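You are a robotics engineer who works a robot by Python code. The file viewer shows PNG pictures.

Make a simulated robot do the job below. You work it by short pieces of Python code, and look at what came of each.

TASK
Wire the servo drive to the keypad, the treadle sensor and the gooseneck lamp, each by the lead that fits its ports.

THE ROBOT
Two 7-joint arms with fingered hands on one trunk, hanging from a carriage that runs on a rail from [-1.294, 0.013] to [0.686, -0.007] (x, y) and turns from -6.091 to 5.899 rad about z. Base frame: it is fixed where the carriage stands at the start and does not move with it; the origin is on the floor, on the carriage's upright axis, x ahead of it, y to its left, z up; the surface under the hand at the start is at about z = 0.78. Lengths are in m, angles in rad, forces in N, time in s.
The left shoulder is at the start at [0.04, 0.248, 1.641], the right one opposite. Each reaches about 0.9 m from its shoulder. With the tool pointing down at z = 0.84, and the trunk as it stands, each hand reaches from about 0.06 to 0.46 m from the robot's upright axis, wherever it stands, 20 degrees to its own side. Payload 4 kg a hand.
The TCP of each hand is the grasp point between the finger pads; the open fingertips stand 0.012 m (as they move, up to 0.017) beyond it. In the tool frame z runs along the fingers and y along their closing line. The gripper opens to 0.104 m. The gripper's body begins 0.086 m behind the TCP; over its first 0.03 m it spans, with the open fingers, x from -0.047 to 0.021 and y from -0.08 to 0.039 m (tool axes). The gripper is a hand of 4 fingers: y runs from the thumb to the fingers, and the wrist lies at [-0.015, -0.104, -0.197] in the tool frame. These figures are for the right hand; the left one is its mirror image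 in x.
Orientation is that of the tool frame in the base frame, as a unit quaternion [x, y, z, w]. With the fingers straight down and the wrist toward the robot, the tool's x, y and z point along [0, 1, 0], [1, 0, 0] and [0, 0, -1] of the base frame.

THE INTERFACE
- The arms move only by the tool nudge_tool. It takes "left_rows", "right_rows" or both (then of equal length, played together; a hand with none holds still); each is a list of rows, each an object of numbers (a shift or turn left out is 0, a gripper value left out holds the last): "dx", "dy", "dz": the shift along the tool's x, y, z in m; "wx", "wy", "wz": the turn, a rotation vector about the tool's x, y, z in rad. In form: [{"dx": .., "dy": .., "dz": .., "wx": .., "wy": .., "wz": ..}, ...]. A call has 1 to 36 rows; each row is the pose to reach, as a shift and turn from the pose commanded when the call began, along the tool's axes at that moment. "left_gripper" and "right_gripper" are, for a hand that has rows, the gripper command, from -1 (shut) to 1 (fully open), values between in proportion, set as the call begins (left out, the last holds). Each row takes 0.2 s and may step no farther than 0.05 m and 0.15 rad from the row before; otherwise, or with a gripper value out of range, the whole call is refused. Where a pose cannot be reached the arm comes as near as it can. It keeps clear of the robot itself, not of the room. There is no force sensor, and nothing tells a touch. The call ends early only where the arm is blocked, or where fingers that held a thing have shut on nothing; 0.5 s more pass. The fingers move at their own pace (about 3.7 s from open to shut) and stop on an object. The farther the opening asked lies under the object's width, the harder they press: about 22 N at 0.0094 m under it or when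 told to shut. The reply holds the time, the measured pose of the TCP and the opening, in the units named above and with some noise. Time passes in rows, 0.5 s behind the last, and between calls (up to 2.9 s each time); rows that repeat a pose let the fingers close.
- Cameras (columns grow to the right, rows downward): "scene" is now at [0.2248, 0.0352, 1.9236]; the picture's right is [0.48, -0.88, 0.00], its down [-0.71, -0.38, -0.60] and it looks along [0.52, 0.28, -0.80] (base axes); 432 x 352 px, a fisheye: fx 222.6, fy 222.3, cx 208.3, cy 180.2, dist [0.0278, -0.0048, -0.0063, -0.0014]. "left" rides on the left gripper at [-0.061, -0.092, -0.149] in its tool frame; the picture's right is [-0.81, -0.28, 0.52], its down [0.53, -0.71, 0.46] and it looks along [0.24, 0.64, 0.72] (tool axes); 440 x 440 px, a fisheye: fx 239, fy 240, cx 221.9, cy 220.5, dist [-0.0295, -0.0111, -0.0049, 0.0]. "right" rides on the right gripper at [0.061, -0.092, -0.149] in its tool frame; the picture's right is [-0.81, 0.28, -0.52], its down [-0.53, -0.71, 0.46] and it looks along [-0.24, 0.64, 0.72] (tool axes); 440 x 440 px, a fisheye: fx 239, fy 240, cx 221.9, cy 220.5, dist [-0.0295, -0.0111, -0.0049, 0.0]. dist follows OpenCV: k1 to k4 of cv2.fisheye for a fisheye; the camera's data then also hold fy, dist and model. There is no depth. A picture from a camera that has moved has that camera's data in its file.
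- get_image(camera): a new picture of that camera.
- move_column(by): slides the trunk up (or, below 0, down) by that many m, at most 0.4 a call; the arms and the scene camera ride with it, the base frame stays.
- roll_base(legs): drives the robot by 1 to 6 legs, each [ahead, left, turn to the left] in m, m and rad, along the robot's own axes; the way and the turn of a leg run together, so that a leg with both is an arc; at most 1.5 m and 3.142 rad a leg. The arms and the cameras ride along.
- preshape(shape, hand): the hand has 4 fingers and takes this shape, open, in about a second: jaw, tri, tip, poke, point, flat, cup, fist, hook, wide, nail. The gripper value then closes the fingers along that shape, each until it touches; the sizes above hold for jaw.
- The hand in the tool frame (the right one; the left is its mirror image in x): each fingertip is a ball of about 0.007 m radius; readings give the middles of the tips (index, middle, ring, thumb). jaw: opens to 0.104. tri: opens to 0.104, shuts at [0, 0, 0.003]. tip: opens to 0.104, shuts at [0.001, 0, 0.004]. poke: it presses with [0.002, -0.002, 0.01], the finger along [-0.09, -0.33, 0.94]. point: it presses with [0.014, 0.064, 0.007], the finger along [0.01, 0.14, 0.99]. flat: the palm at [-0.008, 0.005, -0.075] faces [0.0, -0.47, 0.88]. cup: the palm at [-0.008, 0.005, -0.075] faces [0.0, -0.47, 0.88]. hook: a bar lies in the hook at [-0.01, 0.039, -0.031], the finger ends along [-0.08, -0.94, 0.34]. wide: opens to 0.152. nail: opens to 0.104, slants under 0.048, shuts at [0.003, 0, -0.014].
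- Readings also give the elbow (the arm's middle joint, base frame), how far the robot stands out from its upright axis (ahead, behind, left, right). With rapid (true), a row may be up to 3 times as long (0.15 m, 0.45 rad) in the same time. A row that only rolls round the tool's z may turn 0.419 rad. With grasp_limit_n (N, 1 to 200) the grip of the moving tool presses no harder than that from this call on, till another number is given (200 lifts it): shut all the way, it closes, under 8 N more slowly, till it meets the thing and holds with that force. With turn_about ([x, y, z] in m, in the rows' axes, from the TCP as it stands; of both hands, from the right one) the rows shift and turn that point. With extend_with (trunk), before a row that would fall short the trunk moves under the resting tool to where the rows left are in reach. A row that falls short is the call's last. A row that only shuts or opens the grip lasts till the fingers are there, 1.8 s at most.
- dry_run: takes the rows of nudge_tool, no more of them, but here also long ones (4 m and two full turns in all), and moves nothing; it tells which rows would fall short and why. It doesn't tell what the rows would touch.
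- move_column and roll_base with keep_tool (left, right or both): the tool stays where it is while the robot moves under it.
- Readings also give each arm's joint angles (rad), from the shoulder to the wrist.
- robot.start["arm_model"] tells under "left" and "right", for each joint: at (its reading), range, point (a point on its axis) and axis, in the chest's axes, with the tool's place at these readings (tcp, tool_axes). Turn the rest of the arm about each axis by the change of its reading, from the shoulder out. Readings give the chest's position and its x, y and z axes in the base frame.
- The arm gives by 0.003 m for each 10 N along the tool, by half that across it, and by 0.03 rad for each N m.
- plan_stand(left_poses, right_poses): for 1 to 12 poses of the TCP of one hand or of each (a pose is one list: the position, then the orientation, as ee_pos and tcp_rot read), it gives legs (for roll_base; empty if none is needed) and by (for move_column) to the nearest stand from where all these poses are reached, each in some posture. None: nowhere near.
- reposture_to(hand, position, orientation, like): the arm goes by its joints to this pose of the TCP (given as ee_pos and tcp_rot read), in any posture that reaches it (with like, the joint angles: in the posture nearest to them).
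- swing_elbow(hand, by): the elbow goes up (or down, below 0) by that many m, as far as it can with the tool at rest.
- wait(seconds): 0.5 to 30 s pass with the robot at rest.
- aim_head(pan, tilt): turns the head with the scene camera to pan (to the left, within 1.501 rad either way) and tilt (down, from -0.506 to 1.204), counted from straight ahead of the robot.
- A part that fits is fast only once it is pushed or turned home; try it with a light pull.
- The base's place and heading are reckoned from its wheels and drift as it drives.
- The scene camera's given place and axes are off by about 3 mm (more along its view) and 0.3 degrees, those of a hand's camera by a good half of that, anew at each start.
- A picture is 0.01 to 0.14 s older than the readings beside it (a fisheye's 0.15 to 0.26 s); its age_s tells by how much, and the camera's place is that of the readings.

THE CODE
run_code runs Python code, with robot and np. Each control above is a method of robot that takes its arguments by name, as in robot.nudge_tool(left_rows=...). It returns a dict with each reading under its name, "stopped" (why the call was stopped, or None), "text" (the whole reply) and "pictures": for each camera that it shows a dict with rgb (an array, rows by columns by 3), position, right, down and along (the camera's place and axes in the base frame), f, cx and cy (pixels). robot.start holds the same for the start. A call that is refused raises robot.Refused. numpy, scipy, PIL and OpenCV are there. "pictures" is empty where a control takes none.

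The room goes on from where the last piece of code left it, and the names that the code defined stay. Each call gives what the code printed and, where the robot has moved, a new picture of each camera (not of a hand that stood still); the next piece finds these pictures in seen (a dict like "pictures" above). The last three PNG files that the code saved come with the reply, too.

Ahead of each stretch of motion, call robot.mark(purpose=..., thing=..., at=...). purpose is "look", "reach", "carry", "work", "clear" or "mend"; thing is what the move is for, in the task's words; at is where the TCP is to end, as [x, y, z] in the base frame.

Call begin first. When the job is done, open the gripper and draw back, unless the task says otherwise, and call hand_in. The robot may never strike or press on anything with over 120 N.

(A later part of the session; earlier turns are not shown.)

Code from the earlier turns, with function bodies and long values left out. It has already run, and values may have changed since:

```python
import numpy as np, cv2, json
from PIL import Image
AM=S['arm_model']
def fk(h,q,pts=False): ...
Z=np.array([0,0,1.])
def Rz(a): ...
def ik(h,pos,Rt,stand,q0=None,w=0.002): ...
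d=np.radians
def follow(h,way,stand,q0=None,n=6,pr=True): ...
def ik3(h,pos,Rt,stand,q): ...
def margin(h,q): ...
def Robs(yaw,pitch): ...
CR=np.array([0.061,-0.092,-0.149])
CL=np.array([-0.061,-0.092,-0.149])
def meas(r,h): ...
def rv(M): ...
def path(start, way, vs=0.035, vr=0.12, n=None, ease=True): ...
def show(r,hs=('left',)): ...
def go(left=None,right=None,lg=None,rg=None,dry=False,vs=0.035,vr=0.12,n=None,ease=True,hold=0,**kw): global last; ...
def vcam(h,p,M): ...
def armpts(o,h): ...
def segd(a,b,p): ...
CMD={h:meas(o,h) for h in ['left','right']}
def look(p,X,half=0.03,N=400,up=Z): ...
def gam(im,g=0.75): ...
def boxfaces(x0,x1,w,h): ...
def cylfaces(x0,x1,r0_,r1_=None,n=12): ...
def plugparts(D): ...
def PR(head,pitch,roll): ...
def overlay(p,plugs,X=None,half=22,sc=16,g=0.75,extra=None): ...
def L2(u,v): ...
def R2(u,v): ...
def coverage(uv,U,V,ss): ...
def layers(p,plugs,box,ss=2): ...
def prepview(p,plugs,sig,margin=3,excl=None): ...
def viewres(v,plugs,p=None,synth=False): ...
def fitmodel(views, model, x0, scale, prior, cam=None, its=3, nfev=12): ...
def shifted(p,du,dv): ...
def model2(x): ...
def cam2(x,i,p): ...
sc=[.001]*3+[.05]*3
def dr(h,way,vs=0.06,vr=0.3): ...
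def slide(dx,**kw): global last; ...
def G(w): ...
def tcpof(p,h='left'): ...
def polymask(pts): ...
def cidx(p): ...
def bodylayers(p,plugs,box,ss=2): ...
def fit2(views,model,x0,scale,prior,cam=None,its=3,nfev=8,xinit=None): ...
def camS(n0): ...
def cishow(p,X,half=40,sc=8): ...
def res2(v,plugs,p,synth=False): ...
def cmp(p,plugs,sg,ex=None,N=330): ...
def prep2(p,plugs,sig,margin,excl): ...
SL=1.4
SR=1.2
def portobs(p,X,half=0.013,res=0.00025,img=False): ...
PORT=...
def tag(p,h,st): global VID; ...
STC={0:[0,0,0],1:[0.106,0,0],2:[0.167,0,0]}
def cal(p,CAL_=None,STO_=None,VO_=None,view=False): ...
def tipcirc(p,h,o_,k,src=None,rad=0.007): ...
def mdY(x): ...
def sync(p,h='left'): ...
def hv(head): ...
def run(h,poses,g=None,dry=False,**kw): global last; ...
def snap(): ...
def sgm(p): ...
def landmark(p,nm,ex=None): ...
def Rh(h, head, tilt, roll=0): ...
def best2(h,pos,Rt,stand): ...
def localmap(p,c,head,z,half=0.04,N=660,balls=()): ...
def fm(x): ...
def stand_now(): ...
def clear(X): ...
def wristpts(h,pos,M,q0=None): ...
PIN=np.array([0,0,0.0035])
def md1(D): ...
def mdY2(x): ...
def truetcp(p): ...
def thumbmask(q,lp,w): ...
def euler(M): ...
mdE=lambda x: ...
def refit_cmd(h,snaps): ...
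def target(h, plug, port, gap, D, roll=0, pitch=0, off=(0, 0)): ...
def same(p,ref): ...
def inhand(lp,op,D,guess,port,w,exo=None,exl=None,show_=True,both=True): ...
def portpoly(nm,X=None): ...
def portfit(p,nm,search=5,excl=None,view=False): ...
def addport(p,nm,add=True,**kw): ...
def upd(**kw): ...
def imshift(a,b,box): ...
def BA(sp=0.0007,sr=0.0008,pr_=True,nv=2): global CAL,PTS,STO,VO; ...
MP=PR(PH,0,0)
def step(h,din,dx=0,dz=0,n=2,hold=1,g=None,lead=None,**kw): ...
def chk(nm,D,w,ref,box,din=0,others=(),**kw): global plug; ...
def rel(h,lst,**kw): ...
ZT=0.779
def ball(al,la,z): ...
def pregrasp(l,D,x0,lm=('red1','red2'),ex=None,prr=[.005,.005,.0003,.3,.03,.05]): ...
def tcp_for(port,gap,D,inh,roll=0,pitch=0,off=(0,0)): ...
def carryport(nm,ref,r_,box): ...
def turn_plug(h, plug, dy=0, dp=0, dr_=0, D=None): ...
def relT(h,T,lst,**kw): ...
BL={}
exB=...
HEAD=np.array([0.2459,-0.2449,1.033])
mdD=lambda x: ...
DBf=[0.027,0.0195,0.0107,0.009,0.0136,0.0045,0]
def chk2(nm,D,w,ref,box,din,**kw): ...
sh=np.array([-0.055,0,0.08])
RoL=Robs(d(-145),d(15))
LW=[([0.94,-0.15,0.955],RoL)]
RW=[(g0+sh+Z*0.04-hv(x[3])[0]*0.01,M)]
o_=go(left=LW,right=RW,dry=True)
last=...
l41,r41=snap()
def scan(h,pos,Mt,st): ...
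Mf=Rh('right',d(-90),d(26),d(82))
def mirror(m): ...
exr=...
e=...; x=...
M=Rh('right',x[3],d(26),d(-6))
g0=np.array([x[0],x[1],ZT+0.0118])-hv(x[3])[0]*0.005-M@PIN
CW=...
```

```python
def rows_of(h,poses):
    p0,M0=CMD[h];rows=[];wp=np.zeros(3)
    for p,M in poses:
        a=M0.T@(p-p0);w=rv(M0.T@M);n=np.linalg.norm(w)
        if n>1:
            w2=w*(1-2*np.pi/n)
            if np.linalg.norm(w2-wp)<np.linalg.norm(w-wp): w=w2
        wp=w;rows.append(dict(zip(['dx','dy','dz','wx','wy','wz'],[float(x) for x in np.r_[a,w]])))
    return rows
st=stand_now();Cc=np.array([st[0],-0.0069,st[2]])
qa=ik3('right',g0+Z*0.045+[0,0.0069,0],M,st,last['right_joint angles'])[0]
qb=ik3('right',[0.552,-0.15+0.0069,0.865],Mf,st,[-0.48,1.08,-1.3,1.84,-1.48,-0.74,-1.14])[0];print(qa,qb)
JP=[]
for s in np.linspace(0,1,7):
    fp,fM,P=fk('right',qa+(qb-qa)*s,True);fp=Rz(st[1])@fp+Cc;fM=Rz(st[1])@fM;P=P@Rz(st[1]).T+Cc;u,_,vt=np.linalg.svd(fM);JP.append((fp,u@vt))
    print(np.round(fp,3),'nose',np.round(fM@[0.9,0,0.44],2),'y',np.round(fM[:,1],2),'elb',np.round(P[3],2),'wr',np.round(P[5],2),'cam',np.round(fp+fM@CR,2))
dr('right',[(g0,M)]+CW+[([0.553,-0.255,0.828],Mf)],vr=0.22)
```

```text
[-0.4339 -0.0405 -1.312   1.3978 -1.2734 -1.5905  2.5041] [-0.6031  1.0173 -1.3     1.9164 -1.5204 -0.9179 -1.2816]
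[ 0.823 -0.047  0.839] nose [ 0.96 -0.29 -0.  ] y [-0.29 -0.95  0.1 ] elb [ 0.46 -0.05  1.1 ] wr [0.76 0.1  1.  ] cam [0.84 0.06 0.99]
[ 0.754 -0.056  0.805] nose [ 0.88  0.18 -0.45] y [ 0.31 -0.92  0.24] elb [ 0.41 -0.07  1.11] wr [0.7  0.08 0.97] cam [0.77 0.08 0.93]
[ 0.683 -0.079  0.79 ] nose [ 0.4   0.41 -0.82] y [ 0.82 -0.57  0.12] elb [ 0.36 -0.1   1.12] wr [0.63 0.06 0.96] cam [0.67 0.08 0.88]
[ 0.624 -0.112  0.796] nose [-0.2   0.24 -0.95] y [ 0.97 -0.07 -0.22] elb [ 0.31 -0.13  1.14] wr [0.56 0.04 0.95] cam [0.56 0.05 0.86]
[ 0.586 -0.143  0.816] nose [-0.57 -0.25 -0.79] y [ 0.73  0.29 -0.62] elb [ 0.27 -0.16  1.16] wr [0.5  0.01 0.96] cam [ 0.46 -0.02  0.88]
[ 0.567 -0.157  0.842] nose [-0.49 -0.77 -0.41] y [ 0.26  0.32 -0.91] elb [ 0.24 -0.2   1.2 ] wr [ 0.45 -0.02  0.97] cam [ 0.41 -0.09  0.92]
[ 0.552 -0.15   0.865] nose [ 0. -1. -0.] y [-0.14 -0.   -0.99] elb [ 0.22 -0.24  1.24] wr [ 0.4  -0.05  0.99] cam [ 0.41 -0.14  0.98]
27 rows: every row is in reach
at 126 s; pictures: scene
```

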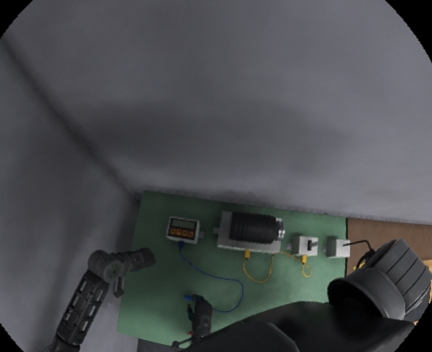

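```python
poses=path(CMD['right'],[(g0+Z*0.022,M)],n=2)+[(g0+Z*z,M) for z in (0.012,0.005,0.001,0,0)]
if run('right',poses,dry=True):
    o=run('right',poses);print(o['chest axes'])
    l42,r42=snap()
    x=pregrasp(r42,DBf,x,lm=(),ex=mirror(exB))
    cs=[tipcirc(l42,'right',last,k,r42) for k in (0,3)]
    Image.fromarray(overlay(cal(l42),[],x[:3],half=30,sc=12,g=0.5,extra=[c[1] for c in cs])).save('b.png')
```

```text
7 every row is in reach
t 127.8 stopped None chest [0.6801, -0.0065, 1.4005] base [0.686, -0.0064, -0.985]
right [ 0.8221 -0.0452  0.7951] err [-0.8  1.7  1.2] mm [-0.04 -0.3  -0.11] deg; open 0.0209 q [-0.281, -0.061, -1.445, 1.216, -1.093, -1.63, 2.665] elbow [0.4896, -0.0754, 1.0908]
   tips [[-0.0004, 0.0182, 0.0039], [-0.0088, -0.004, -0.0466], [-0.025, -0.0069, -0.0547], [0.0011, -0.0181, 0.0028]]
[[0.5543, -0.8323, -0.0002], [0.8323, 0.5543, 0.0], [0.0001, -0.0002, 1.0]]
snap 38 tcp [ 0.9936 -0.1497  0.8761] -cmd [-0.71  0.39 -0.81] [ 0.01 -0.06  0.01]
[2.4] [ 0.8285 -0.0478  0.7885] [-16.9276  -2.3907  90.3536] tcp-cmd [-0.4  2.7  1. ]
tip 0 [ -5.5 -16.8   4.7]
tip 3 [-4.5 19.5  2.6]
at 128 s; pictures: scene, right, a.png, b.png
```

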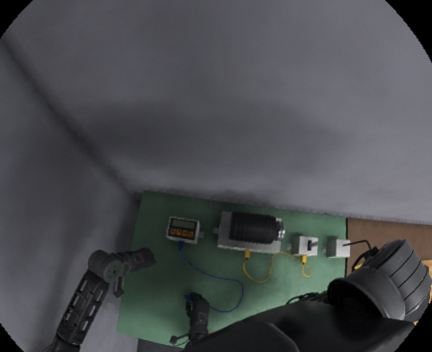

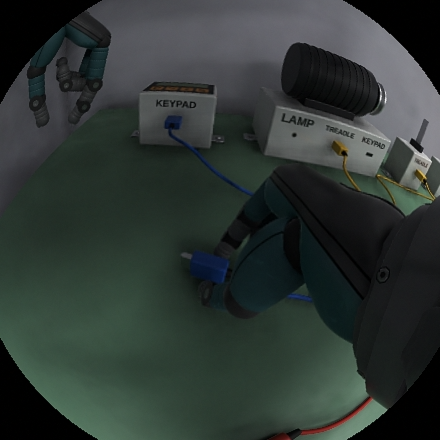

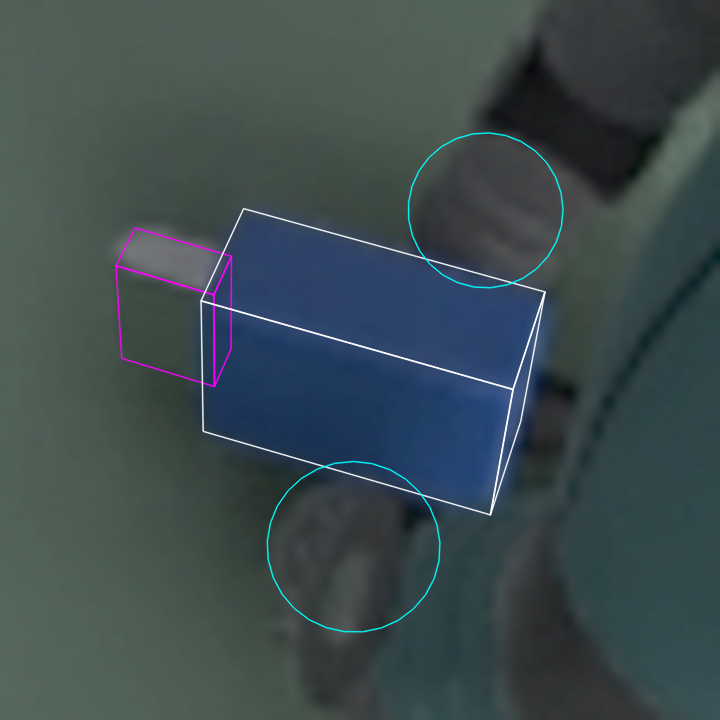

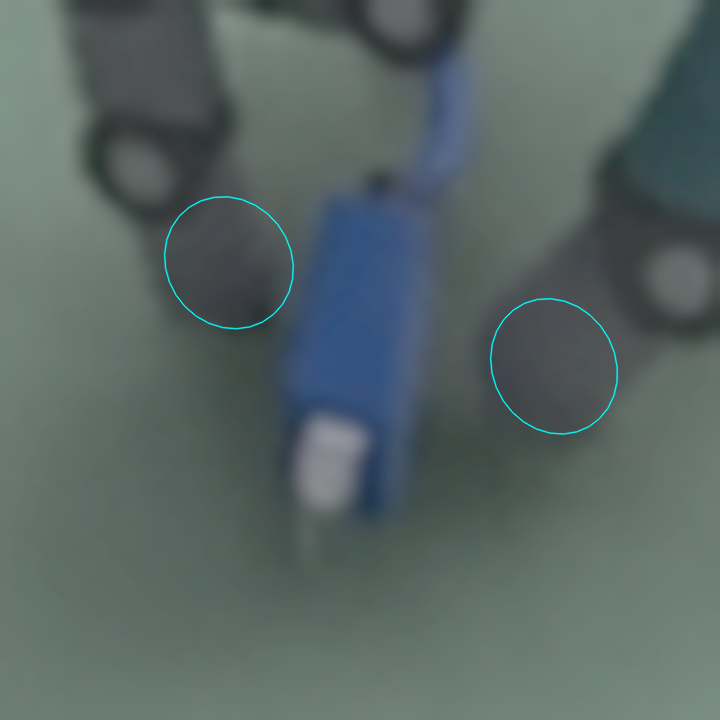

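```python
o=run('right',[(g0+[0,-0.0007,0.0003],M)]*3,g=-1)
robot.mark(purpose="carry",thing="blue lead's second plug to the drive's KEYPAD port",at=[0.553,-0.241,0.825])
RW=[(g0+Z*0.03,M),([0.785,-0.035,0.865],Rh('right',d(40),d(22),d(8))),([0.70,-0.03,0.885],Rh('right',d(115),d(15),d(24)))]
LW=[([0.90,-0.15,0.878],CMD['left'][1])]
o_=go(left=LW,right=RW,vs=0.025,vr=0.11,dry=True)
if 'every row is in reach' in o_: o=go(left=LW,right=RW,vs=0.025,vr=0.11)
RW=[([0.61,-0.07,0.885],Rh('right',d(190),d(15),d(45))),([0.56,-0.13,0.875],Rh('right',d(250),d(24),d(72))),([0.552,-0.175,0.852],Mf)]
RoL=Robs(d(-142),d(15));pL=np.array([0.735,-0.06,1.025])-RoL@CL;print(pL)
LW=[(pL,RoL)]
o_=go(left=LW,right=RW,vs=0.025,vr=0.11,dry=True)
```

```text
t 129.6 stopped None chest [0.6802, -0.0068, 1.4004] base [0.686, -0.0064, -0.985]
right [ 0.8236 -0.0474  0.7937] err [ 0.7  0.2 -0.5] mm [-0.13 -0.15 -0.12] deg; open 0.0071 q [-0.281, -0.061, -1.442, 1.218, -1.093, -1.628, 2.663] elbow [0.4912, -0.0788, 1.0878]
   tips [[0.0008, 0.0094, 0.0031], [-0.0089, -0.0031, -0.0555], [-0.0246, -0.0065, -0.0649], [0.001, -0.0116, 0.0028]]
27 rows: every row is in reach
left fingertips at the last pose, as now bent (base frame): [[0.888, -0.16, 0.869], [0.899, -0.162, 0.924], [0.909, -0.175, 0.933], [0.915, -0.139, 0.879]]
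right fingertips at the last pose, as now bent (base frame): [[0.705, -0.025, 0.877], [0.726, -0.043, 0.933], [0.732, -0.06, 0.937], [0.688, -0.033, 0.887]]
t 135.5 stopped None chest [0.6801, -0.0067, 1.401] base [0.686, -0.0064, -0.985]
left [ 0.9025 -0.1494  0.8768] err [ 2.5  0.6 -1.2] mm [ 0.01 -0.   -0.  ] deg; open 0.0211 q [-0.009, 0.714, -0.887, 2.115, 0.634, -1.199, -0.592] elbow [1.0807, 0.1902, 1.1385]
   tips [[-0.0004, 0.0178, 0.0036], [0.0076, -0.0042, -0.0475], [0.0251, -0.0068, -0.0563], [-0.0008, -0.0179, 0.0043]]
right [ 0.6992 -0.0301  0.8837] err [-0.8 -0.1 -1.3] mm [ 0.05  0.04 -0.04] deg; open 0.0076 q [0.52, 0.456, -1.883, 2.138, 0.454, -1.246, 0.564] elbow [0.4785, -0.36, 1.1328]
   tips [[0.0008, 0.0094, 0.0031], [-0.009, -0.0016, -0.0581], [-0.0245, -0.0032, -0.0659], [0.001, -0.0116, 0.0028]]
["left joints allow a turn about the tool's z of: [3.665, -1.745]", "right joints allow a turn about the tool's z of: [1.222, -2.967]"]
[ 0.7329 -0.139   0.8573]
29 rows: every row is in reach
left fingertips at the last pose, as now bent (base frame): [[0.721, -0.15, 0.848], [0.732, -0.151, 0.903], [0.743, -0.164, 0.912], [0.748, -0.127, 0.858]]
right fingertips at the last pose, as now bent (base frame): [[0.554, -0.177, 0.842], [0.504, -0.141, 0.86], [0.505, -0.124, 0.862], [0.556, -0.177, 0.863]]
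at 136 s; pictures: scene, right, left
```

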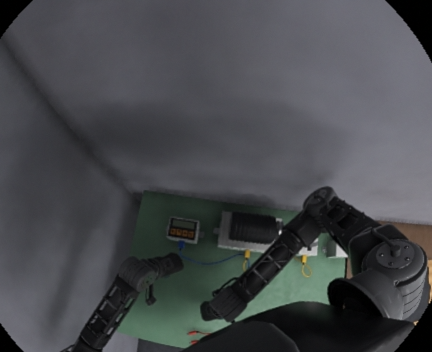

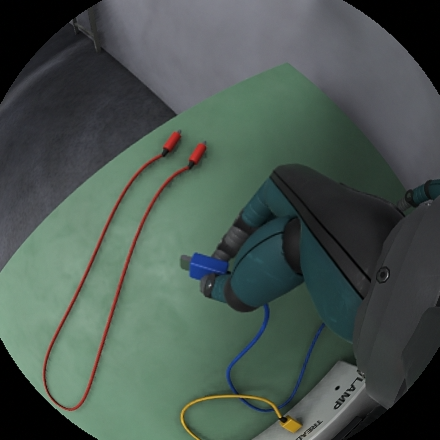

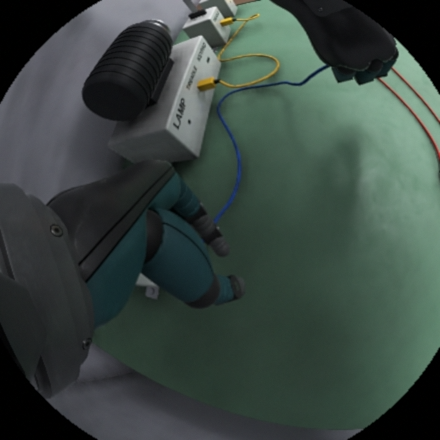

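```python
import inspect
print(CMD)
print(RW,LW)
o=robot.get_image(camera='scene')
print(o['text'][:1500])
from PIL import Image
Image.fromarray(o['pictures']['scene']['rgb']).resize((864,704)).save('s.png')
o2=robot.get_image(camera='right'); o3=robot.get_image(camera='left')
Image.fromarray(np.hstack([o3['pictures']['left']['rgb'],o2['pictures']['right']['rgb']])).resize((1760,880)).save('h.png')
```

```text
{'left': (array([ 0.9  , -0.15 ,  0.878]), array([[ 0.5731, -0.7923,  0.2092],
       [-0.8194, -0.5537,  0.1482],
       [-0.0015, -0.2564, -0.9666]])), 'right': (array([ 0.7  , -0.03 ,  0.885]), array([[-0.3128,  0.828 , -0.4654],
       [ 0.9199,  0.3861,  0.0685],
       [ 0.2364, -0.4067, -0.8824]]))}
[([0.61, -0.07, 0.885], array([[-0.983 , -0.1228, -0.1363],
       [ 0.0125,  0.6964, -0.7176],
       [ 0.183 , -0.7071, -0.683 ]])), ([0.56, -0.13, 0.875], array([[-0.676 , -0.2904,  0.6773],
       [-0.7261,  0.1057, -0.6794],
       [ 0.1257, -0.9511, -0.2823]])), ([0.552, -0.175, 0.852], array([[-0.4341, -0.1392,  0.89  ],
       [-0.8988, -0.    , -0.4384],
       [ 0.061 , -0.9903, -0.1251]]))] [(array([ 0.7329, -0.139 ,  0.8573]), array([[ 0.6157, -0.7612,  0.204 ],
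       [-0.788 , -0.5947,  0.1593],
       [ 0.    , -0.2588, -0.9659]]))]
taken
at 136 s; pictures: s.png, h.png
```

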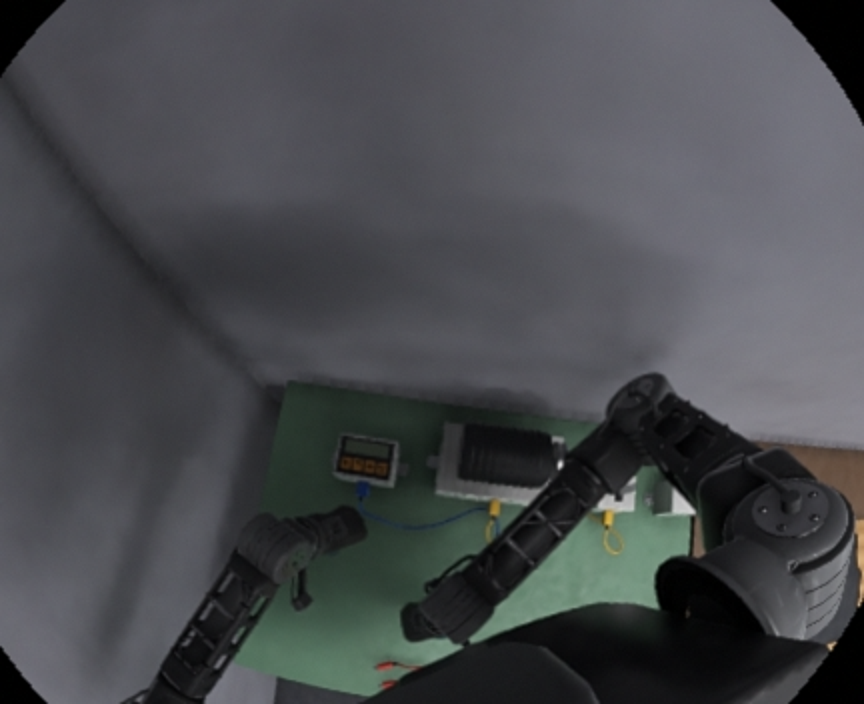

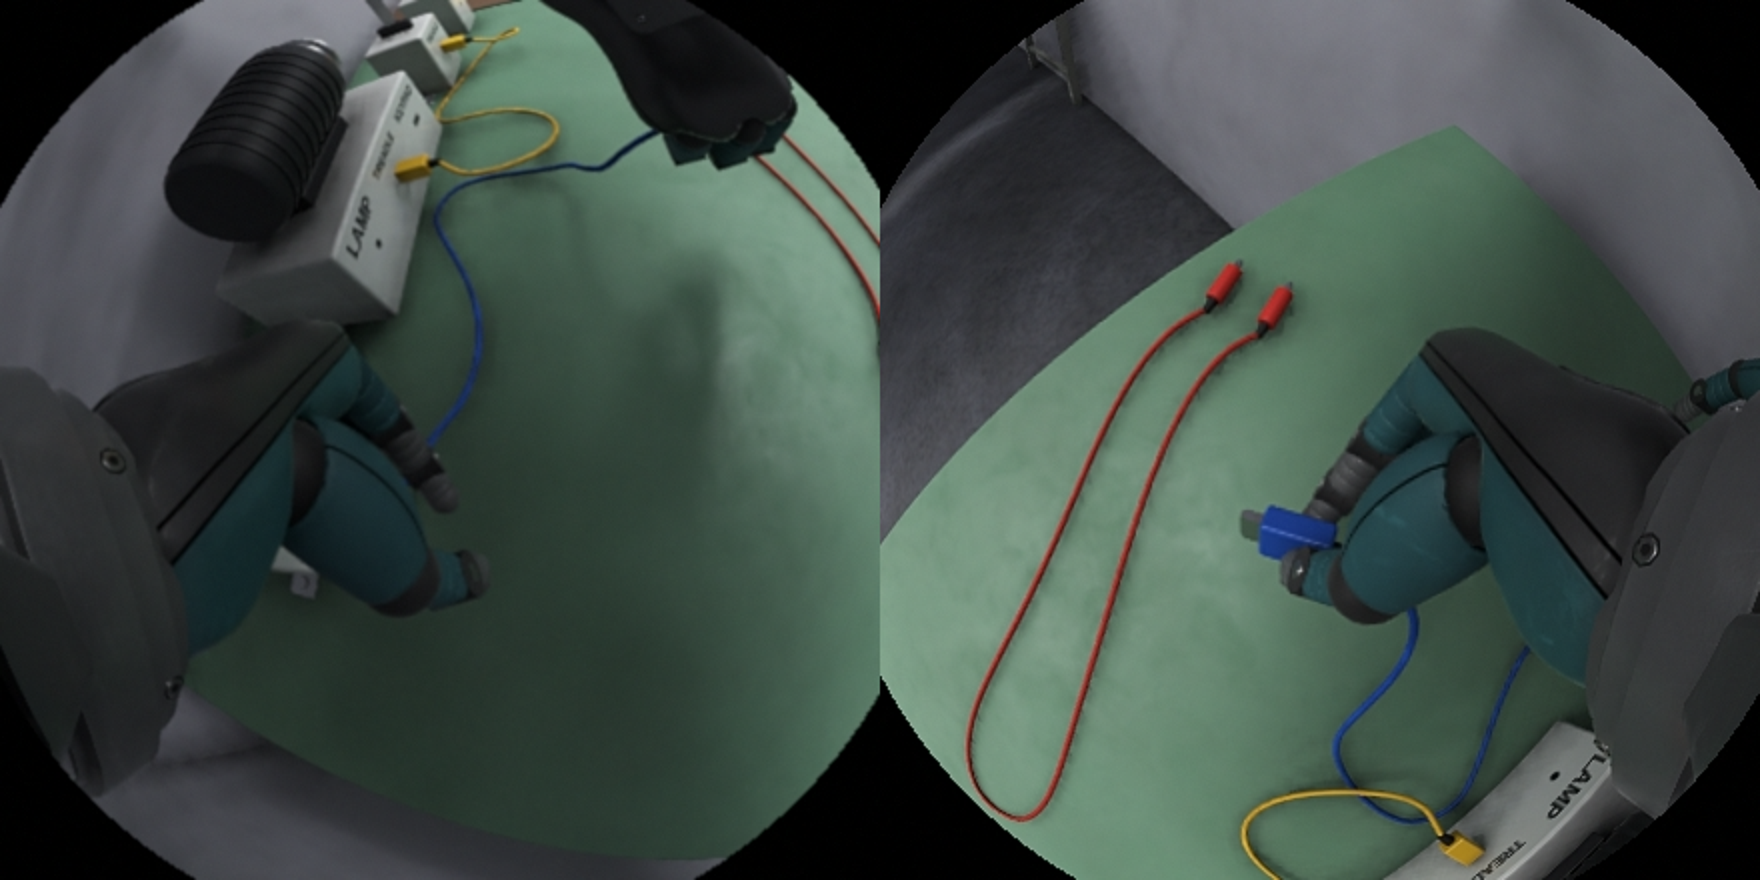

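```python
o_=go(left=LW,right=RW,vs=0.025,vr=0.11,hold=2,dry=True)
print(o_ if isinstance(o_,str) else o_)
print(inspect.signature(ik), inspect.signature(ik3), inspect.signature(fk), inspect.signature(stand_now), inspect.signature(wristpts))
print({k:v for k,v in last.items() if k not in('pictures',)})
for p,M in RW:
    print(np.array(p)+M@np.array([-0.015,-0.104,-0.197]))
print(CMD['right'][0]+CMD['right'][1]@np.array([-0.015,-0.104,-0.197]))
print(armpts(last,'right'))
```

```text
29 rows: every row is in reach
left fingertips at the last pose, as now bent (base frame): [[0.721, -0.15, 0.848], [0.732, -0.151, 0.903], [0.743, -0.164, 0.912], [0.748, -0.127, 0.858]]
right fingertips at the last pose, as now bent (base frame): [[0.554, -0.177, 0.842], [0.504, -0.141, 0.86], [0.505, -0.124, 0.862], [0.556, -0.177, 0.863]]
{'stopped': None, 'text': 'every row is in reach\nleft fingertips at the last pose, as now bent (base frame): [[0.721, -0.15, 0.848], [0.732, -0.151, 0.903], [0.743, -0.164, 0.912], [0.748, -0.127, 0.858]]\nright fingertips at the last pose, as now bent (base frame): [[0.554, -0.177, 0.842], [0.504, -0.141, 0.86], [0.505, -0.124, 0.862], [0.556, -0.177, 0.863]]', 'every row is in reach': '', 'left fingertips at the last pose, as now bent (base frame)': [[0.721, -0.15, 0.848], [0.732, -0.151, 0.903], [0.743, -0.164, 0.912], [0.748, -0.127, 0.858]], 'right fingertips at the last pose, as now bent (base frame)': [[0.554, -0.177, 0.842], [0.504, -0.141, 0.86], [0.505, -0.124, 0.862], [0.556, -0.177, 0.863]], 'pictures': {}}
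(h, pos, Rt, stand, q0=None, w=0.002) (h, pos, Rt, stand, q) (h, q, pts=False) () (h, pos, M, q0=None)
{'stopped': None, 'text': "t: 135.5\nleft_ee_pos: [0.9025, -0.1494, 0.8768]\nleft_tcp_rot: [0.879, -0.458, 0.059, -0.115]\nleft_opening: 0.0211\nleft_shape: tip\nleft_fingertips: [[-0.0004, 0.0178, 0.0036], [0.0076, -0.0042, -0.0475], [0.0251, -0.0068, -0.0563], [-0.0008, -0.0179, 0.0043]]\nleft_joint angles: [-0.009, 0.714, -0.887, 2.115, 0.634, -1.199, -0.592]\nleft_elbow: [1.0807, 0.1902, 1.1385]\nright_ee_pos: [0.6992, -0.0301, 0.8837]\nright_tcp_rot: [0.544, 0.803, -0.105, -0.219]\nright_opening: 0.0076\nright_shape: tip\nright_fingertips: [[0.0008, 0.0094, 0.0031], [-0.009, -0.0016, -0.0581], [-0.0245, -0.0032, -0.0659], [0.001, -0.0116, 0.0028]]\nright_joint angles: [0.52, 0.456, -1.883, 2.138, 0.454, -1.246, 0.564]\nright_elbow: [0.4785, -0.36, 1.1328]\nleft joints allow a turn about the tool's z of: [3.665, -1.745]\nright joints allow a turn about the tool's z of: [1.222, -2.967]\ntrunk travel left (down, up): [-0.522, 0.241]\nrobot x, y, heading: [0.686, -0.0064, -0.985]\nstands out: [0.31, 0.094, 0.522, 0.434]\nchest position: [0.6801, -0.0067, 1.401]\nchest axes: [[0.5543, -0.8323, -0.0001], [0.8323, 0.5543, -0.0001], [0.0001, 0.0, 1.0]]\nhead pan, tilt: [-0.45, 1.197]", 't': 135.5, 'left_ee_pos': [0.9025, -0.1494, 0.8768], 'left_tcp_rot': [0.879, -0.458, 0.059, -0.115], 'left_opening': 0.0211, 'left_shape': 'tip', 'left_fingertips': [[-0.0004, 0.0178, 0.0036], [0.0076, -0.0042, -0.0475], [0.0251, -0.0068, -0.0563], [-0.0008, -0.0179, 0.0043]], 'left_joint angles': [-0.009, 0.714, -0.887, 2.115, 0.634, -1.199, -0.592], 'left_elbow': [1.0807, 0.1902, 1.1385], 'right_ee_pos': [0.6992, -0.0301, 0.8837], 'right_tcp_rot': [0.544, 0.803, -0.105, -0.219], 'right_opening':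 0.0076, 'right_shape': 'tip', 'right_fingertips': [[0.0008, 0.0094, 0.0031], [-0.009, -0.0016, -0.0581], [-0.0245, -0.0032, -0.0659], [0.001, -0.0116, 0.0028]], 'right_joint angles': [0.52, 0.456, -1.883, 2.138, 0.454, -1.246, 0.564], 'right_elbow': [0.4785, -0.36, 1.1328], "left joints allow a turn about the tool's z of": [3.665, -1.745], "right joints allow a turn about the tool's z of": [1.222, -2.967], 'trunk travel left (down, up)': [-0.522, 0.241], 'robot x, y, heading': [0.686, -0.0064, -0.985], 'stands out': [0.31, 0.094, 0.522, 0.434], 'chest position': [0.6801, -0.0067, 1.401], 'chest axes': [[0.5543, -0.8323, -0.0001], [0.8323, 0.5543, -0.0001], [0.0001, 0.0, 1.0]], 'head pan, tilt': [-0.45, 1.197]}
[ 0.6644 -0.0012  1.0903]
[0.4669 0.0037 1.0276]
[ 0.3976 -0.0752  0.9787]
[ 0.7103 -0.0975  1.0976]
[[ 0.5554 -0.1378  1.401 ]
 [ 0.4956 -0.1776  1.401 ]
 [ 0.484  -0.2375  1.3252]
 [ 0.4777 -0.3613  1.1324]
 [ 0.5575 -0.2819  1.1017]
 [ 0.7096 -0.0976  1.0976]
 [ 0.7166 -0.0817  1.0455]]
at 136 s; pictures: scene
```

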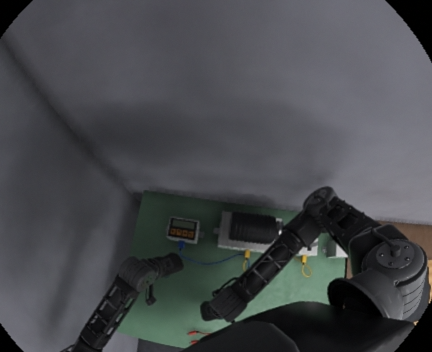

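```python
st=stand_now(); print(st)
q=np.array(last['right_joint angles'])
P_=path(CMD['right'],[(np.array(p),M) for p,M in RW],vs=0.025,vr=0.11)
for i,(p,M) in enumerate(P_):
    r_=ik('right',p,M,st,q0=q)
    if i==0: print(r_)
    q=r_[0] if hasattr(r_[0],'__len__') else r_[1]
    if i%3==0 or i==len(P_)-1:
        oo=dict(last); oo['right_joint angles']=list(q)
        Pp=armpts(oo,'right')
        print(i,np.round(q,2),Pp[3].round(3),round(segd(Pp[3],Pp[5],HEAD),3))
```

```text
(0.6801, np.float64(-0.9832652250845284), 1.401)
(array([ 0.5468,  0.4547, -1.8956,  2.1416,  0.4829, -1.2618,  0.5145]), np.float64(1.92386285067478e-06), array([[ 0.5554, -0.1311,  1.401 ],
       [ 0.4956, -0.1709,  1.401 ],
       [ 0.4853, -0.2325,  1.3264],
       [ 0.4818, -0.3602,  1.1361],
       [ 0.561 , -0.2804,  1.1047],
       [ 0.711 , -0.0944,  1.0989],
       [ 0.7166, -0.079 ,  1.0465]]))
0 [ 0.55  0.45 -1.9   2.14  0.48 -1.26  0.51] [ 0.482 -0.367  1.136] 0.285
3 [ 0.59  0.4  -1.95  2.14  0.53 -1.33  0.4 ] [ 0.502 -0.37   1.138] 0.303
6 [ 0.64  0.34 -2.03  2.13  0.57 -1.42  0.26] [ 0.526 -0.37   1.14 ] 0.325
9 [ 0.68  0.25 -2.13  2.11  0.6  -1.52  0.1 ] [ 0.555 -0.366  1.142] 0.35
12 [ 0.72  0.15 -2.27  2.1   0.61 -1.63 -0.07] [ 0.586 -0.357  1.144] 0.374
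15 [ 0.74  0.03 -2.46  2.1   0.52 -1.75 -0.17] [ 0.615 -0.339  1.145] 0.385
18 [ 0.54  0.23 -2.52  2.09  0.02 -1.93 -0.55] [ 0.53  -0.328  1.114] 0.298
21 [ 0.42  0.46 -2.52  2.05 -0.46 -1.89 -0.92] [ 0.445 -0.331  1.118] 0.221
24 [ 0.4   0.65 -2.52  2.   -0.79 -1.71 -1.09] [ 0.39  -0.346  1.143] 0.176
27 [ 0.43  0.79 -2.52  1.93 -1.03 -1.48 -1.09] [ 0.357 -0.363  1.172] 0.146
28 [ 0.44  0.83 -2.52  1.9  -1.1  -1.41 -1.07] [ 0.35  -0.368  1.18 ] 0.137
at 136 s; pictures: none, as the robot has not moved
```

```python
am=robot.start['arm_model']['right']
print(am.keys() if isinstance(am,dict) else type(am))
try:
    print([j['range'] for j in am['joints']])
except Exception as e: print(am)
rng=np.random.default_rng(0)
for (p,M) in [CMD['right']]+RW:
    sols=[]
    for k in range(40):
        q0=np.array([rng.uniform(-1,1),rng.uniform(0,1.5),rng.uniform(-2.5,0.5),2.0,rng.uniform(-1.5,1.5),rng.uniform(-2,0),rng.uniform(-1,1)])
        try: q,e,_=ik('right',np.array(p),M,st,q0=q0)
        except Exception as ex: continue
        if e<1e-4:
            oo=dict(last); oo['right_joint angles']=list(q)
            Pp=armpts(oo,'right')
            sols.append((q,Pp[3],segd(Pp[3],Pp[5],HEAD)))
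    sols.sort(key=lambda s:s[1][0])
    print('---',p)
    for s in sols[::max(1,len(sols)//8)]: print(np.round(s[0],2),s[1].round(3),round(s[2],3))
```

```text
dict_keys(['at', 'range', 'point', 'axis', 'slides', 'tcp', 'tool_axes'])
{'at': [-0.11554, 0.4002, -0.03927, 1.97798, 0.2789, -1.18229, 0.2042], 'range': [[-1.15192, 2.96706], [-0.40143, 2.56563], [-2.56563, 2.56563], [0.03491, 2.51327], [-2.86234, 2.86234], [-2.00713, 2.00713], [-3.00197, 3.00197]], 'point': [[0.04, -0.1765, 0.0], [0.04, -0.2483, 0.0], [0.0297, -0.2862, -0.089], [0.036, -0.3736, -0.3008], [0.1522, -0.3631, -0.301], [0.3797, -0.3182, -0.243], [0.4128, -0.3182, -0.2869]], 'axis': [[0.0, -1.0, 0.0], [-0.9933, 0.0, 0.1152], [-0.1061, -0.3897, -0.9148], [0.0839, -0.9202, 0.3822], [0.9518, 0.1876, 0.2426], [0.1619, -0.9792, 0.122], [0.6016, -0.0001, -0.7988]], 'slides': [False, False, False, False, False, False, False], 'tcp': [0.4841, -0.3032, -0.4403], 'tool_axes': [[0.0001, 1.0, 0.0], [1.0, -0.0001, -0.0003], [-0.0003, 0.0, -1.0]]}
--- [ 0.7   -0.03   0.885]
[-0.49  0.32 -0.97  2.14  0.06 -1.48 -0.32] [ 0.357 -0.108  1.114] 0.194
[-0.56  0.27 -0.92  2.14  0.02 -1.49 -0.39] [ 0.358 -0.086  1.12 ] 0.213
[-0.21  0.45 -1.21  2.14  0.2  -1.45 -0.05] [ 0.37  -0.197  1.101] 0.149
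[-0.11  0.48 -1.31  2.14  0.25 -1.43  0.05] [ 0.379 -0.227  1.101] 0.15
[ 0.    0.5  -1.4   2.14  0.29 -1.4   0.13] [ 0.391 -0.254  1.102] 0.161
[ 0.1   0.51 -1.5   2.14  0.33 -1.38  0.22] [ 0.403 -0.279  1.105] 0.177
[ 0.27  0.51 -1.65  2.14  0.39 -1.33  0.35] [ 0.428 -0.316  1.114] 0.212
[ 0.45  0.49 -1.81  2.14  0.44 -1.27  0.49] [ 0.46  -0.352  1.128] 0.258
--- [0.61, -0.07, 0.885]
[-0.76  0.3  -1.03  2.1  -0.65 -1.64 -1.51] [ 0.32  -0.045  1.16 ] 0.249
[-0.57  0.39 -1.2   2.1  -0.5  -1.75 -1.34] [ 0.327 -0.101  1.133] 0.193
[-0.5   0.42 -1.26  2.1  -0.45 -1.78 -1.29] [ 0.332 -0.12   1.125] 0.177
[-0.37  0.45 -1.37  2.1  -0.36 -1.82 -1.19] [ 0.343 -0.152  1.114] 0.157
[-0.2   0.46 -1.52  2.1  -0.22 -1.86 -1.04] [ 0.364 -0.193  1.103] 0.147
[-0.14  0.47 -1.58  2.1  -0.17 -1.87 -0.99] [ 0.373 -0.207  1.1  ] 0.149
[ 0.26  0.4  -1.94  2.1   0.16 -1.87 -0.63] [ 0.452 -0.29   1.098] 0.22
[ 0.44  0.31 -2.1   2.1   0.33 -1.83 -0.45] [ 0.501 -0.32   1.108] 0.276
[ 0.53  0.26 -2.17  2.1   0.41 -1.8  -0.37] [ 0.526 -0.332  1.116] 0.305
[ 0.83 -0.   -2.41  2.1   0.7  -1.6  -0.04] [ 0.638 -0.352  1.165] 0.415
--- [0.56, -0.13, 0.875]
[-1.02  0.72 -0.87  2.02  1.79  0.93  1.55] [ 0.215 -0.112  1.249] 0.227
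[-1.1   0.67 -0.77  2.02  1.75  0.85  1.53] [ 0.215 -0.089  1.26 ] 0.243
[-0.84  0.81 -1.08  2.02 -1.27 -1.07 -1.55] [ 0.22  -0.156  1.229] 0.197
[-0.65  0.87 -1.3   2.02 -1.2  -1.19 -1.5 ] [ 0.232 -0.193  1.211] 0.171
[-0.47  0.89 -1.5   2.02 -1.13 -1.29 -1.46] [ 0.246 -0.221  1.196] 0.152
[-0.3   0.88 -1.69  2.02 -1.07 -1.38 -1.41] [ 0.264 -0.246  1.183] 0.14
[-0.04  0.83 -1.99  2.02 -0.96 -1.52 -1.32] [ 0.299 -0.283  1.163] 0.135
[ 0.23  0.71 -2.3   2.02 -0.81 -1.68 -1.19] [ 0.355 -0.317  1.143] 0.157
--- [0.552, -0.175, 0.852]
[-1.05  0.84 -0.64  1.9  -1.79 -0.54 -1.2 ] [ 0.201 -0.148  1.265] 0.165
[-1.1   0.79 -0.56  1.9   1.28  0.48  1.97] [ 0.202 -0.129  1.269] 0.173
[-0.84  0.97 -0.92  1.9   1.52  0.71  1.9 ] [ 0.207 -0.201  1.251] 0.144
[-0.55  1.05 -1.28  1.9  -1.49 -0.87 -1.24] [ 0.224 -0.249  1.237] 0.126
[-0.39  1.06 -1.47  1.9  -1.44 -0.94 -1.23] [ 0.235 -0.27   1.229] 0.12
[-0.17  1.06 -1.73  1.9  -1.37 -1.04 -1.21] [ 0.252 -0.295  1.22 ] 0.115
[-0.08  1.05 -1.84  1.9  -1.34 -1.08 -1.2 ] [ 0.261 -0.306  1.215] 0.115
[ 0.21  0.97 -2.2   1.9  -1.24 -1.24 -1.15] [ 0.298 -0.34   1.199] 0.12
[ 0.44  0.83 -2.52  1.9  -1.1  -1.41 -1.07] [ 0.35  -0.368  1.18 ] 0.137
at 136 s; pictures: none, as the robot has not moved
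```

```python
robot.mark(purpose='carry',thing='keypad lead plug to the servo drive',at=[0.556,-0.24,0.825])
r=go(left=LW,right=[(np.array(p),M) for p,M in RW[:2]],vs=0.025,vr=0.11,hold=0)
show(r,('left','right'))
Pp=armpts(last,'right'); print(Pp.round(3), segd(Pp[3],Pp[5],HEAD), segd(Pp[4],Pp[5],HEAD))
```

```text
t 141.1 stopped None chest [0.6808, -0.0076, 1.4009] base [0.686, -0.0064, -0.985]
left [ 0.7344 -0.1406  0.8573] err [ 1.5 -1.6  0. ] mm [0.23 0.03 0.09] deg; open 0.0211 q [-0.131, 0.386, -1.131, 2.016, 0.168, -1.25, -0.346] elbow [0.9714, 0.1724, 1.0894]
   tips [[-0.0004, 0.0178, 0.0036], [0.0076, -0.0042, -0.0475], [0.0251, -0.0068, -0.0563], [-0.0008, -0.0179, 0.0043]]
right [ 0.5592 -0.1308  0.873 ] err [-0.8 -0.8 -2. ] mm [-0.12 -0.06  0.21] deg; open 0.009 q [0.412, 0.506, -2.56, 2.004, -0.609, -1.848, -1.007] elbow [0.429, -0.3328, 1.1248]
   tips [[0.0016, 0.01, 0.0038], [-0.009, -0.0016, -0.0581], [-0.0245, -0.0032, -0.0659], [0.0019, -0.0116, 0.0034]]
["left joints allow a turn about the tool's z of: [3.142, -1.745]", "right joints allow a turn about the tool's z of: [3.665, -2.443]"]
t 141.1 stopped None chest [0.6808, -0.0076, 1.4009] base [0.686, -0.0064, -0.985]
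left [ 0.7344 -0.1406  0.8573] err [ 1.5 -1.6  0. ] mm [0.23 0.03 0.09] deg; open 0.0211 q [-0.131, 0.386, -1.131, 2.016, 0.168, -1.25, -0.346] elbow [0.9714, 0.1724, 1.0894]
   tips [[-0.0004, 0.0178, 0.0036], [0.0076, -0.0042, -0.0475], [0.0251, -0.0068, -0.0563], [-0.0008, -0.0179, 0.0043]]
right [ 0.5592 -0.1308  0.873 ] err [-0.8 -0.8 -2. ] mm [-0.12 -0.06  0.21] deg; open 0.009 q [0.412, 0.506, -2.56, 2.004, -0.609, -1.848, -1.007] elbow [0.429, -0.3328, 1.1248]
   tips [[0.0016, 0.01, 0.0038], [-0.009, -0.0016, -0.0581], [-0.0245, -0.0032, -0.0659], [0.0019, -0.0116, 0.0034]]
[[ 0.556 -0.139  1.401]
 [ 0.496 -0.179  1.401]
 [ 0.476 -0.233  1.323]
 [ 0.43  -0.335  1.123]
 [ 0.438 -0.231  1.072]
 [ 0.466  0.002  1.027]
 [ 0.486 -0.024  0.983]] 0.20377666834053165 0.19605677149276135
at 141 s; pictures: scene, right, left
```

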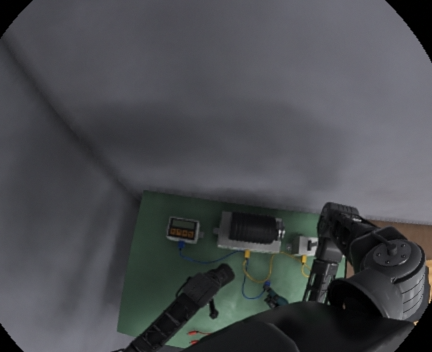

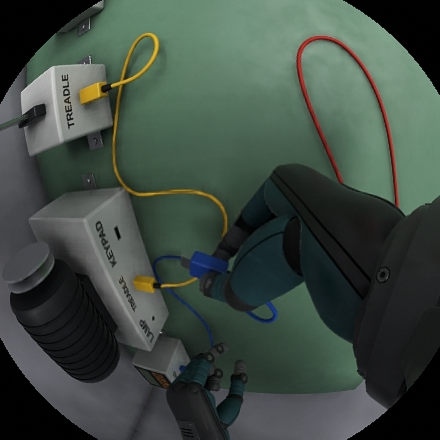

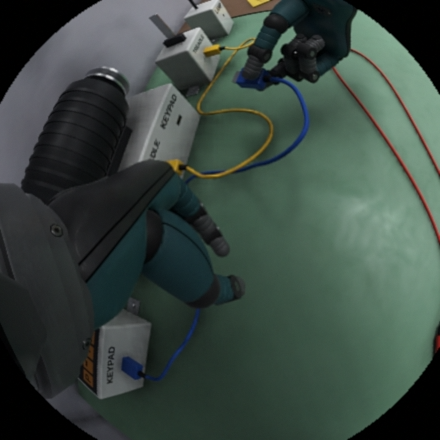

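```python
st=stand_now()
LAMP=[np.array([0.24,-0.30,z]) for z in np.linspace(0.87,1.04,8)]+[np.array([0.243,y,1.04]) for y in np.linspace(-0.30,-0.245,4)]+[HEAD]
def postures(h,p,M,st,n=60,seed=0,o=None):
    rng=np.random.default_rng(seed); sols=[]
    for k in range(n):
        q0=np.array([rng.uniform(-1.1,1),rng.uniform(0,1.5),rng.uniform(-2.5,0.5),2.0,rng.uniform(-1.5,1.5),rng.uniform(-2,0),rng.uniform(-1,1)])
        try: q,e,Pp=ik(h,np.array(p),M,st,q0=q0)
        except Exception as ex: continue
        if e<1e-4 and q[5]<0:
            Pp=Pp+np.array([0,-0.01*st[0],0])
            dl=min(min(segd(Pp[3],Pp[4],L),segd(Pp[4],Pp[5],L)) for L in LAMP)
            sols.append((q,Pp,dl,min(np.linalg.norm(Pp[3]-L) for L in LAMP)))
    sols.sort(key=lambda s:s[0][0])
    return sols
INH=(np.array([0.0035,0.0003,0.0057]), Rh('right',0,d(26),d(83)).T)
pin,Min=tcp_for(PORT['drK'],0.0,DBf,INH)
print(pin)
for (p,M) in [RW[1],RW[2],(pin+MP[:,0]*0.015,Min)]:
    sols=postures('right',p,M,st)
    print('---',p)
    for s in sols[::max(1,len(sols)//12)]: print(np.round(s[0],2),s[1][3].round(3),round(s[2],3),round(s[3],3))
```

```text
[ 0.5543 -0.241   0.8241]
--- [0.56, -0.13, 0.875]
[-1.1   0.67 -0.77  2.02 -1.39 -0.85 -1.61] [ 0.216 -0.09   1.26 ] 0.235 0.271
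[-1.07  0.69 -0.81  2.02 -1.37 -0.88 -1.61] [ 0.215 -0.099  1.256] 0.228 0.262
[-0.93  0.78 -0.98  2.02 -1.3  -1.01 -1.57] [ 0.217 -0.138  1.238] 0.198 0.227
[-0.85  0.81 -1.07  2.02 -1.27 -1.06 -1.55] [ 0.22  -0.154  1.23 ] 0.185 0.212
[-0.74  0.85 -1.2   2.02 -1.23 -1.14 -1.52] [ 0.226 -0.177  1.219] 0.168 0.192
[-0.64  0.87 -1.31  2.02 -1.19 -1.2  -1.5 ] [ 0.233 -0.194  1.21 ] 0.155 0.178
[-0.47  0.89 -1.5   2.02 -1.14 -1.29 -1.46] [ 0.246 -0.221  1.196] 0.137 0.158
[-0.3   0.88 -1.69  2.02 -1.07 -1.38 -1.41] [ 0.264 -0.246  1.183] 0.124 0.145
[-0.15  0.86 -1.86  2.02 -1.02 -1.46 -1.36] [ 0.282 -0.267  1.172] 0.119 0.138
[ 0.04  0.81 -2.08  2.02 -0.93 -1.57 -1.29] [ 0.314 -0.294  1.157] 0.125 0.137
[ 0.32  0.64 -2.42  2.02 -0.73 -1.75 -1.12] [ 0.385 -0.329  1.135] 0.166 0.173
[ 0.39  0.56 -2.52  2.02 -0.65 -1.81 -1.05] [ 0.413 -0.337  1.129] 0.185 0.195
[ 0.39  0.56 -2.52  2.02 -0.65 -1.81 -1.05] [ 0.413 -0.337  1.129] 0.185 0.195
[ 0.39  0.56 -2.52  2.02 -0.65 -1.81 -1.05] [ 0.413 -0.337  1.129] 0.185 0.195
[ 0.39  0.56 -2.52  2.02 -0.65 -1.81 -1.05] [ 0.413 -0.337  1.129] 0.185 0.195
--- [0.552, -0.175, 0.852]
[-1.03  0.86 -0.67  1.9  -1.76 -0.56 -1.21] [ 0.202 -0.156  1.263] 0.153 0.244
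[-0.95  0.91 -0.78  1.9  -1.69 -0.63 -1.23] [ 0.203 -0.177  1.258] 0.142 0.232
[-0.83  0.98 -0.94  1.9  -1.61 -0.72 -1.24] [ 0.209 -0.205  1.251] 0.128 0.217
[-0.76  1.   -1.03  1.9  -1.58 -0.76 -1.24] [ 0.212 -0.218  1.247] 0.122 0.211
[-0.61  1.04 -1.21  1.9  -1.52 -0.84 -1.24] [ 0.221 -0.242  1.239] 0.111 0.201
[-0.57  1.04 -1.26  1.9  -1.5  -0.86 -1.24] [ 0.223 -0.247  1.238] 0.109 0.199
[-0.34  1.07 -1.53  1.9  -1.43 -0.96 -1.22] [ 0.239 -0.277  1.227] 0.098 0.187
[-0.22  1.06 -1.68  1.9  -1.39 -1.02 -1.21] [ 0.249 -0.291  1.222] 0.095 0.182
[-0.05  1.04 -1.89  1.9  -1.33 -1.1  -1.19] [ 0.265 -0.31   1.213] 0.094 0.175
[ 0.16  0.99 -2.14  1.9  -1.26 -1.21 -1.16] [ 0.291 -0.334  1.202] 0.099 0.172
[ 0.44  0.83 -2.52  1.9  -1.1  -1.41 -1.07] [ 0.35  -0.368  1.18 ] 0.126 0.189
[ 0.44  0.83 -2.52  1.9  -1.11 -1.41 -1.07] [ 0.35  -0.368  1.18 ] 0.126 0.189
[ 0.44  0.83 -2.52  1.9  -1.1  -1.41 -1.07] [ 0.35  -0.368  1.18 ] 0.126 0.189
[ 0.44  0.83 -2.52  1.9  -1.11 -1.41 -1.07] [ 0.35  -0.368  1.18 ] 0.126 0.189
[ 0.44  0.83 -2.52  1.9  -1.1  -1.41 -1.07] [ 0.35  -0.368  1.18 ] 0.126 0.189
--- [ 0.5542 -0.256   0.8241]
[-1.09 -0.05  0.23  1.82  1.62 -0.58  1.11] [0.354 0.056 1.223] 0.191 0.369
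[-0.97 -0.35  0.48  1.82  1.39 -0.87  1.08] [0.445 0.077 1.205] 0.193 0.414
[-0.97 -0.35  0.48  1.82  1.39 -0.87  1.08] [0.445 0.077 1.205] 0.193 0.414
[-0.85  0.94 -0.68  1.82 -1.71 -0.49 -1.07] [ 0.211 -0.2    1.245] 0.094 0.212
[-0.74  1.   -0.84  1.82 -1.63 -0.57 -1.09] [ 0.215 -0.227  1.243] 0.085 0.206
[-0.65  1.04 -0.96  1.82 -1.58 -0.63 -1.09] [ 0.22  -0.244  1.242] 0.081 0.203
[-0.51  1.08 -1.14  1.82 -1.52 -0.7  -1.09] [ 0.228 -0.267  1.239] 0.078 0.2
[-0.35  1.1  -1.33  1.82 -1.46 -0.77 -1.08] [ 0.237 -0.288  1.236] 0.078 0.196
[-0.2   1.11 -1.51  1.82 -1.42 -0.83 -1.07] [ 0.247 -0.305  1.233] 0.081 0.193
[-0.06  1.11 -1.68  1.82 -1.38 -0.89 -1.06] [ 0.258 -0.32   1.231] 0.085 0.192
[ 0.22  1.08 -2.02  1.82 -1.29 -1.01 -1.02] [ 0.284 -0.35   1.224] 0.096 0.195
[ 0.39  1.02 -2.24  1.82 -1.23 -1.1  -0.99] [ 0.306 -0.369  1.218] 0.106 0.201
[ 0.59  0.9  -2.52  1.82 -1.12 -1.24 -0.92] [ 0.348 -0.395  1.208] 0.127 0.22
[ 0.59  0.9  -2.52  1.82 -1.12 -1.24 -0.92] [ 0.348 -0.395  1.208] 0.126 0.22
[ 0.59  0.9  -2.52  1.82 -1.12 -1.24 -0.92] [ 0.348 -0.395  1.208] 0.126 0.22
[ 0.59  0.9  -2.52  1.82 -1.12 -1.24 -0.92] [ 0.348 -0.395  1.208] 0.126 0.22
at 141 s; pictures: none, as the robot has not moved
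```

```python
r=robot.swing_elbow(hand='right',by=0.128)
print(r['text'][:300]); print(r['right_joint angles'],r['right_elbow'],r['stopped'])
last=r
if r['right_elbow'][1]>-0.2 and not r['stopped']:
    W=[(np.array([0.552,-0.175,0.852]),Mf),(np.array([0.553,-0.205,0.836]),Mf)]
    o_=go(right=W,vs=0.02,vr=0.09,hold=2,dry=True)
    if 'every row is in reach' in o_:
        r=go(right=W,vs=0.02,vr=0.09,hold=2)
        Pp=armpts(last,'right'); print(Pp.round(3), min(segd(Pp[4],Pp[5],L) for L in LAMP))
```

```text
t: 144.0
left_ee_pos: [0.7343, -0.141, 0.8574]
left_tcp_rot: [0.891, -0.435, 0.056, -0.118]
left_opening: 0.0211
left_shape: tip
left_fingertips: [[-0.0004, 0.0178, 0.0036], [0.0076, -0.0042, -0.0475], [0.0251, -0.0068, -0.0563], [-0.0008, -0.0179, 0.0043]]
left_joint angles: [-0.131, 0.386, -1.131,
[-1.023, 0.717, -0.878, 2.002, -1.365, -0.935, -1.583] [0.2172, -0.111, 1.2499] None
7 rows: every row is in reach
right fingertips at the last pose, as now bent (base frame): [[0.554, -0.208, 0.825], [0.504, -0.171, 0.844], [0.505, -0.153, 0.846], [0.555, -0.208, 0.847]]
t 145.9 stopped None chest [0.6807, -0.0076, 1.4005] base [0.686, -0.0064, -0.985]
right [ 0.5508 -0.2054  0.8338] err [-2.2 -0.4 -2.2] mm [ 0.24 -0.11  0.1 ] deg; open 0.0086 q [-0.724, 0.995, -0.997, 1.852, -1.59, -0.702, -1.187] elbow [0.2168, -0.2222, 1.2437]
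   tips [[0.0016, 0.01, 0.0038], [-0.0094, -0.0019, -0.0589], [-0.0257, -0.0044, -0.0666], [0.0022, -0.0119, 0.0024]]
["right joints allow a turn about the tool's z of: [2.793, -2.793]"]
[[ 0.556 -0.139  1.4  ]
 [ 0.496 -0.179  1.4  ]
 [ 0.409 -0.195  1.361]
 [ 0.216 -0.223  1.241]
 [ 0.257 -0.187  1.138]
 [ 0.397 -0.106  0.961]
 [ 0.431 -0.126  0.923]] 0.10583502406292845
at 146 s; pictures: scene, right
```

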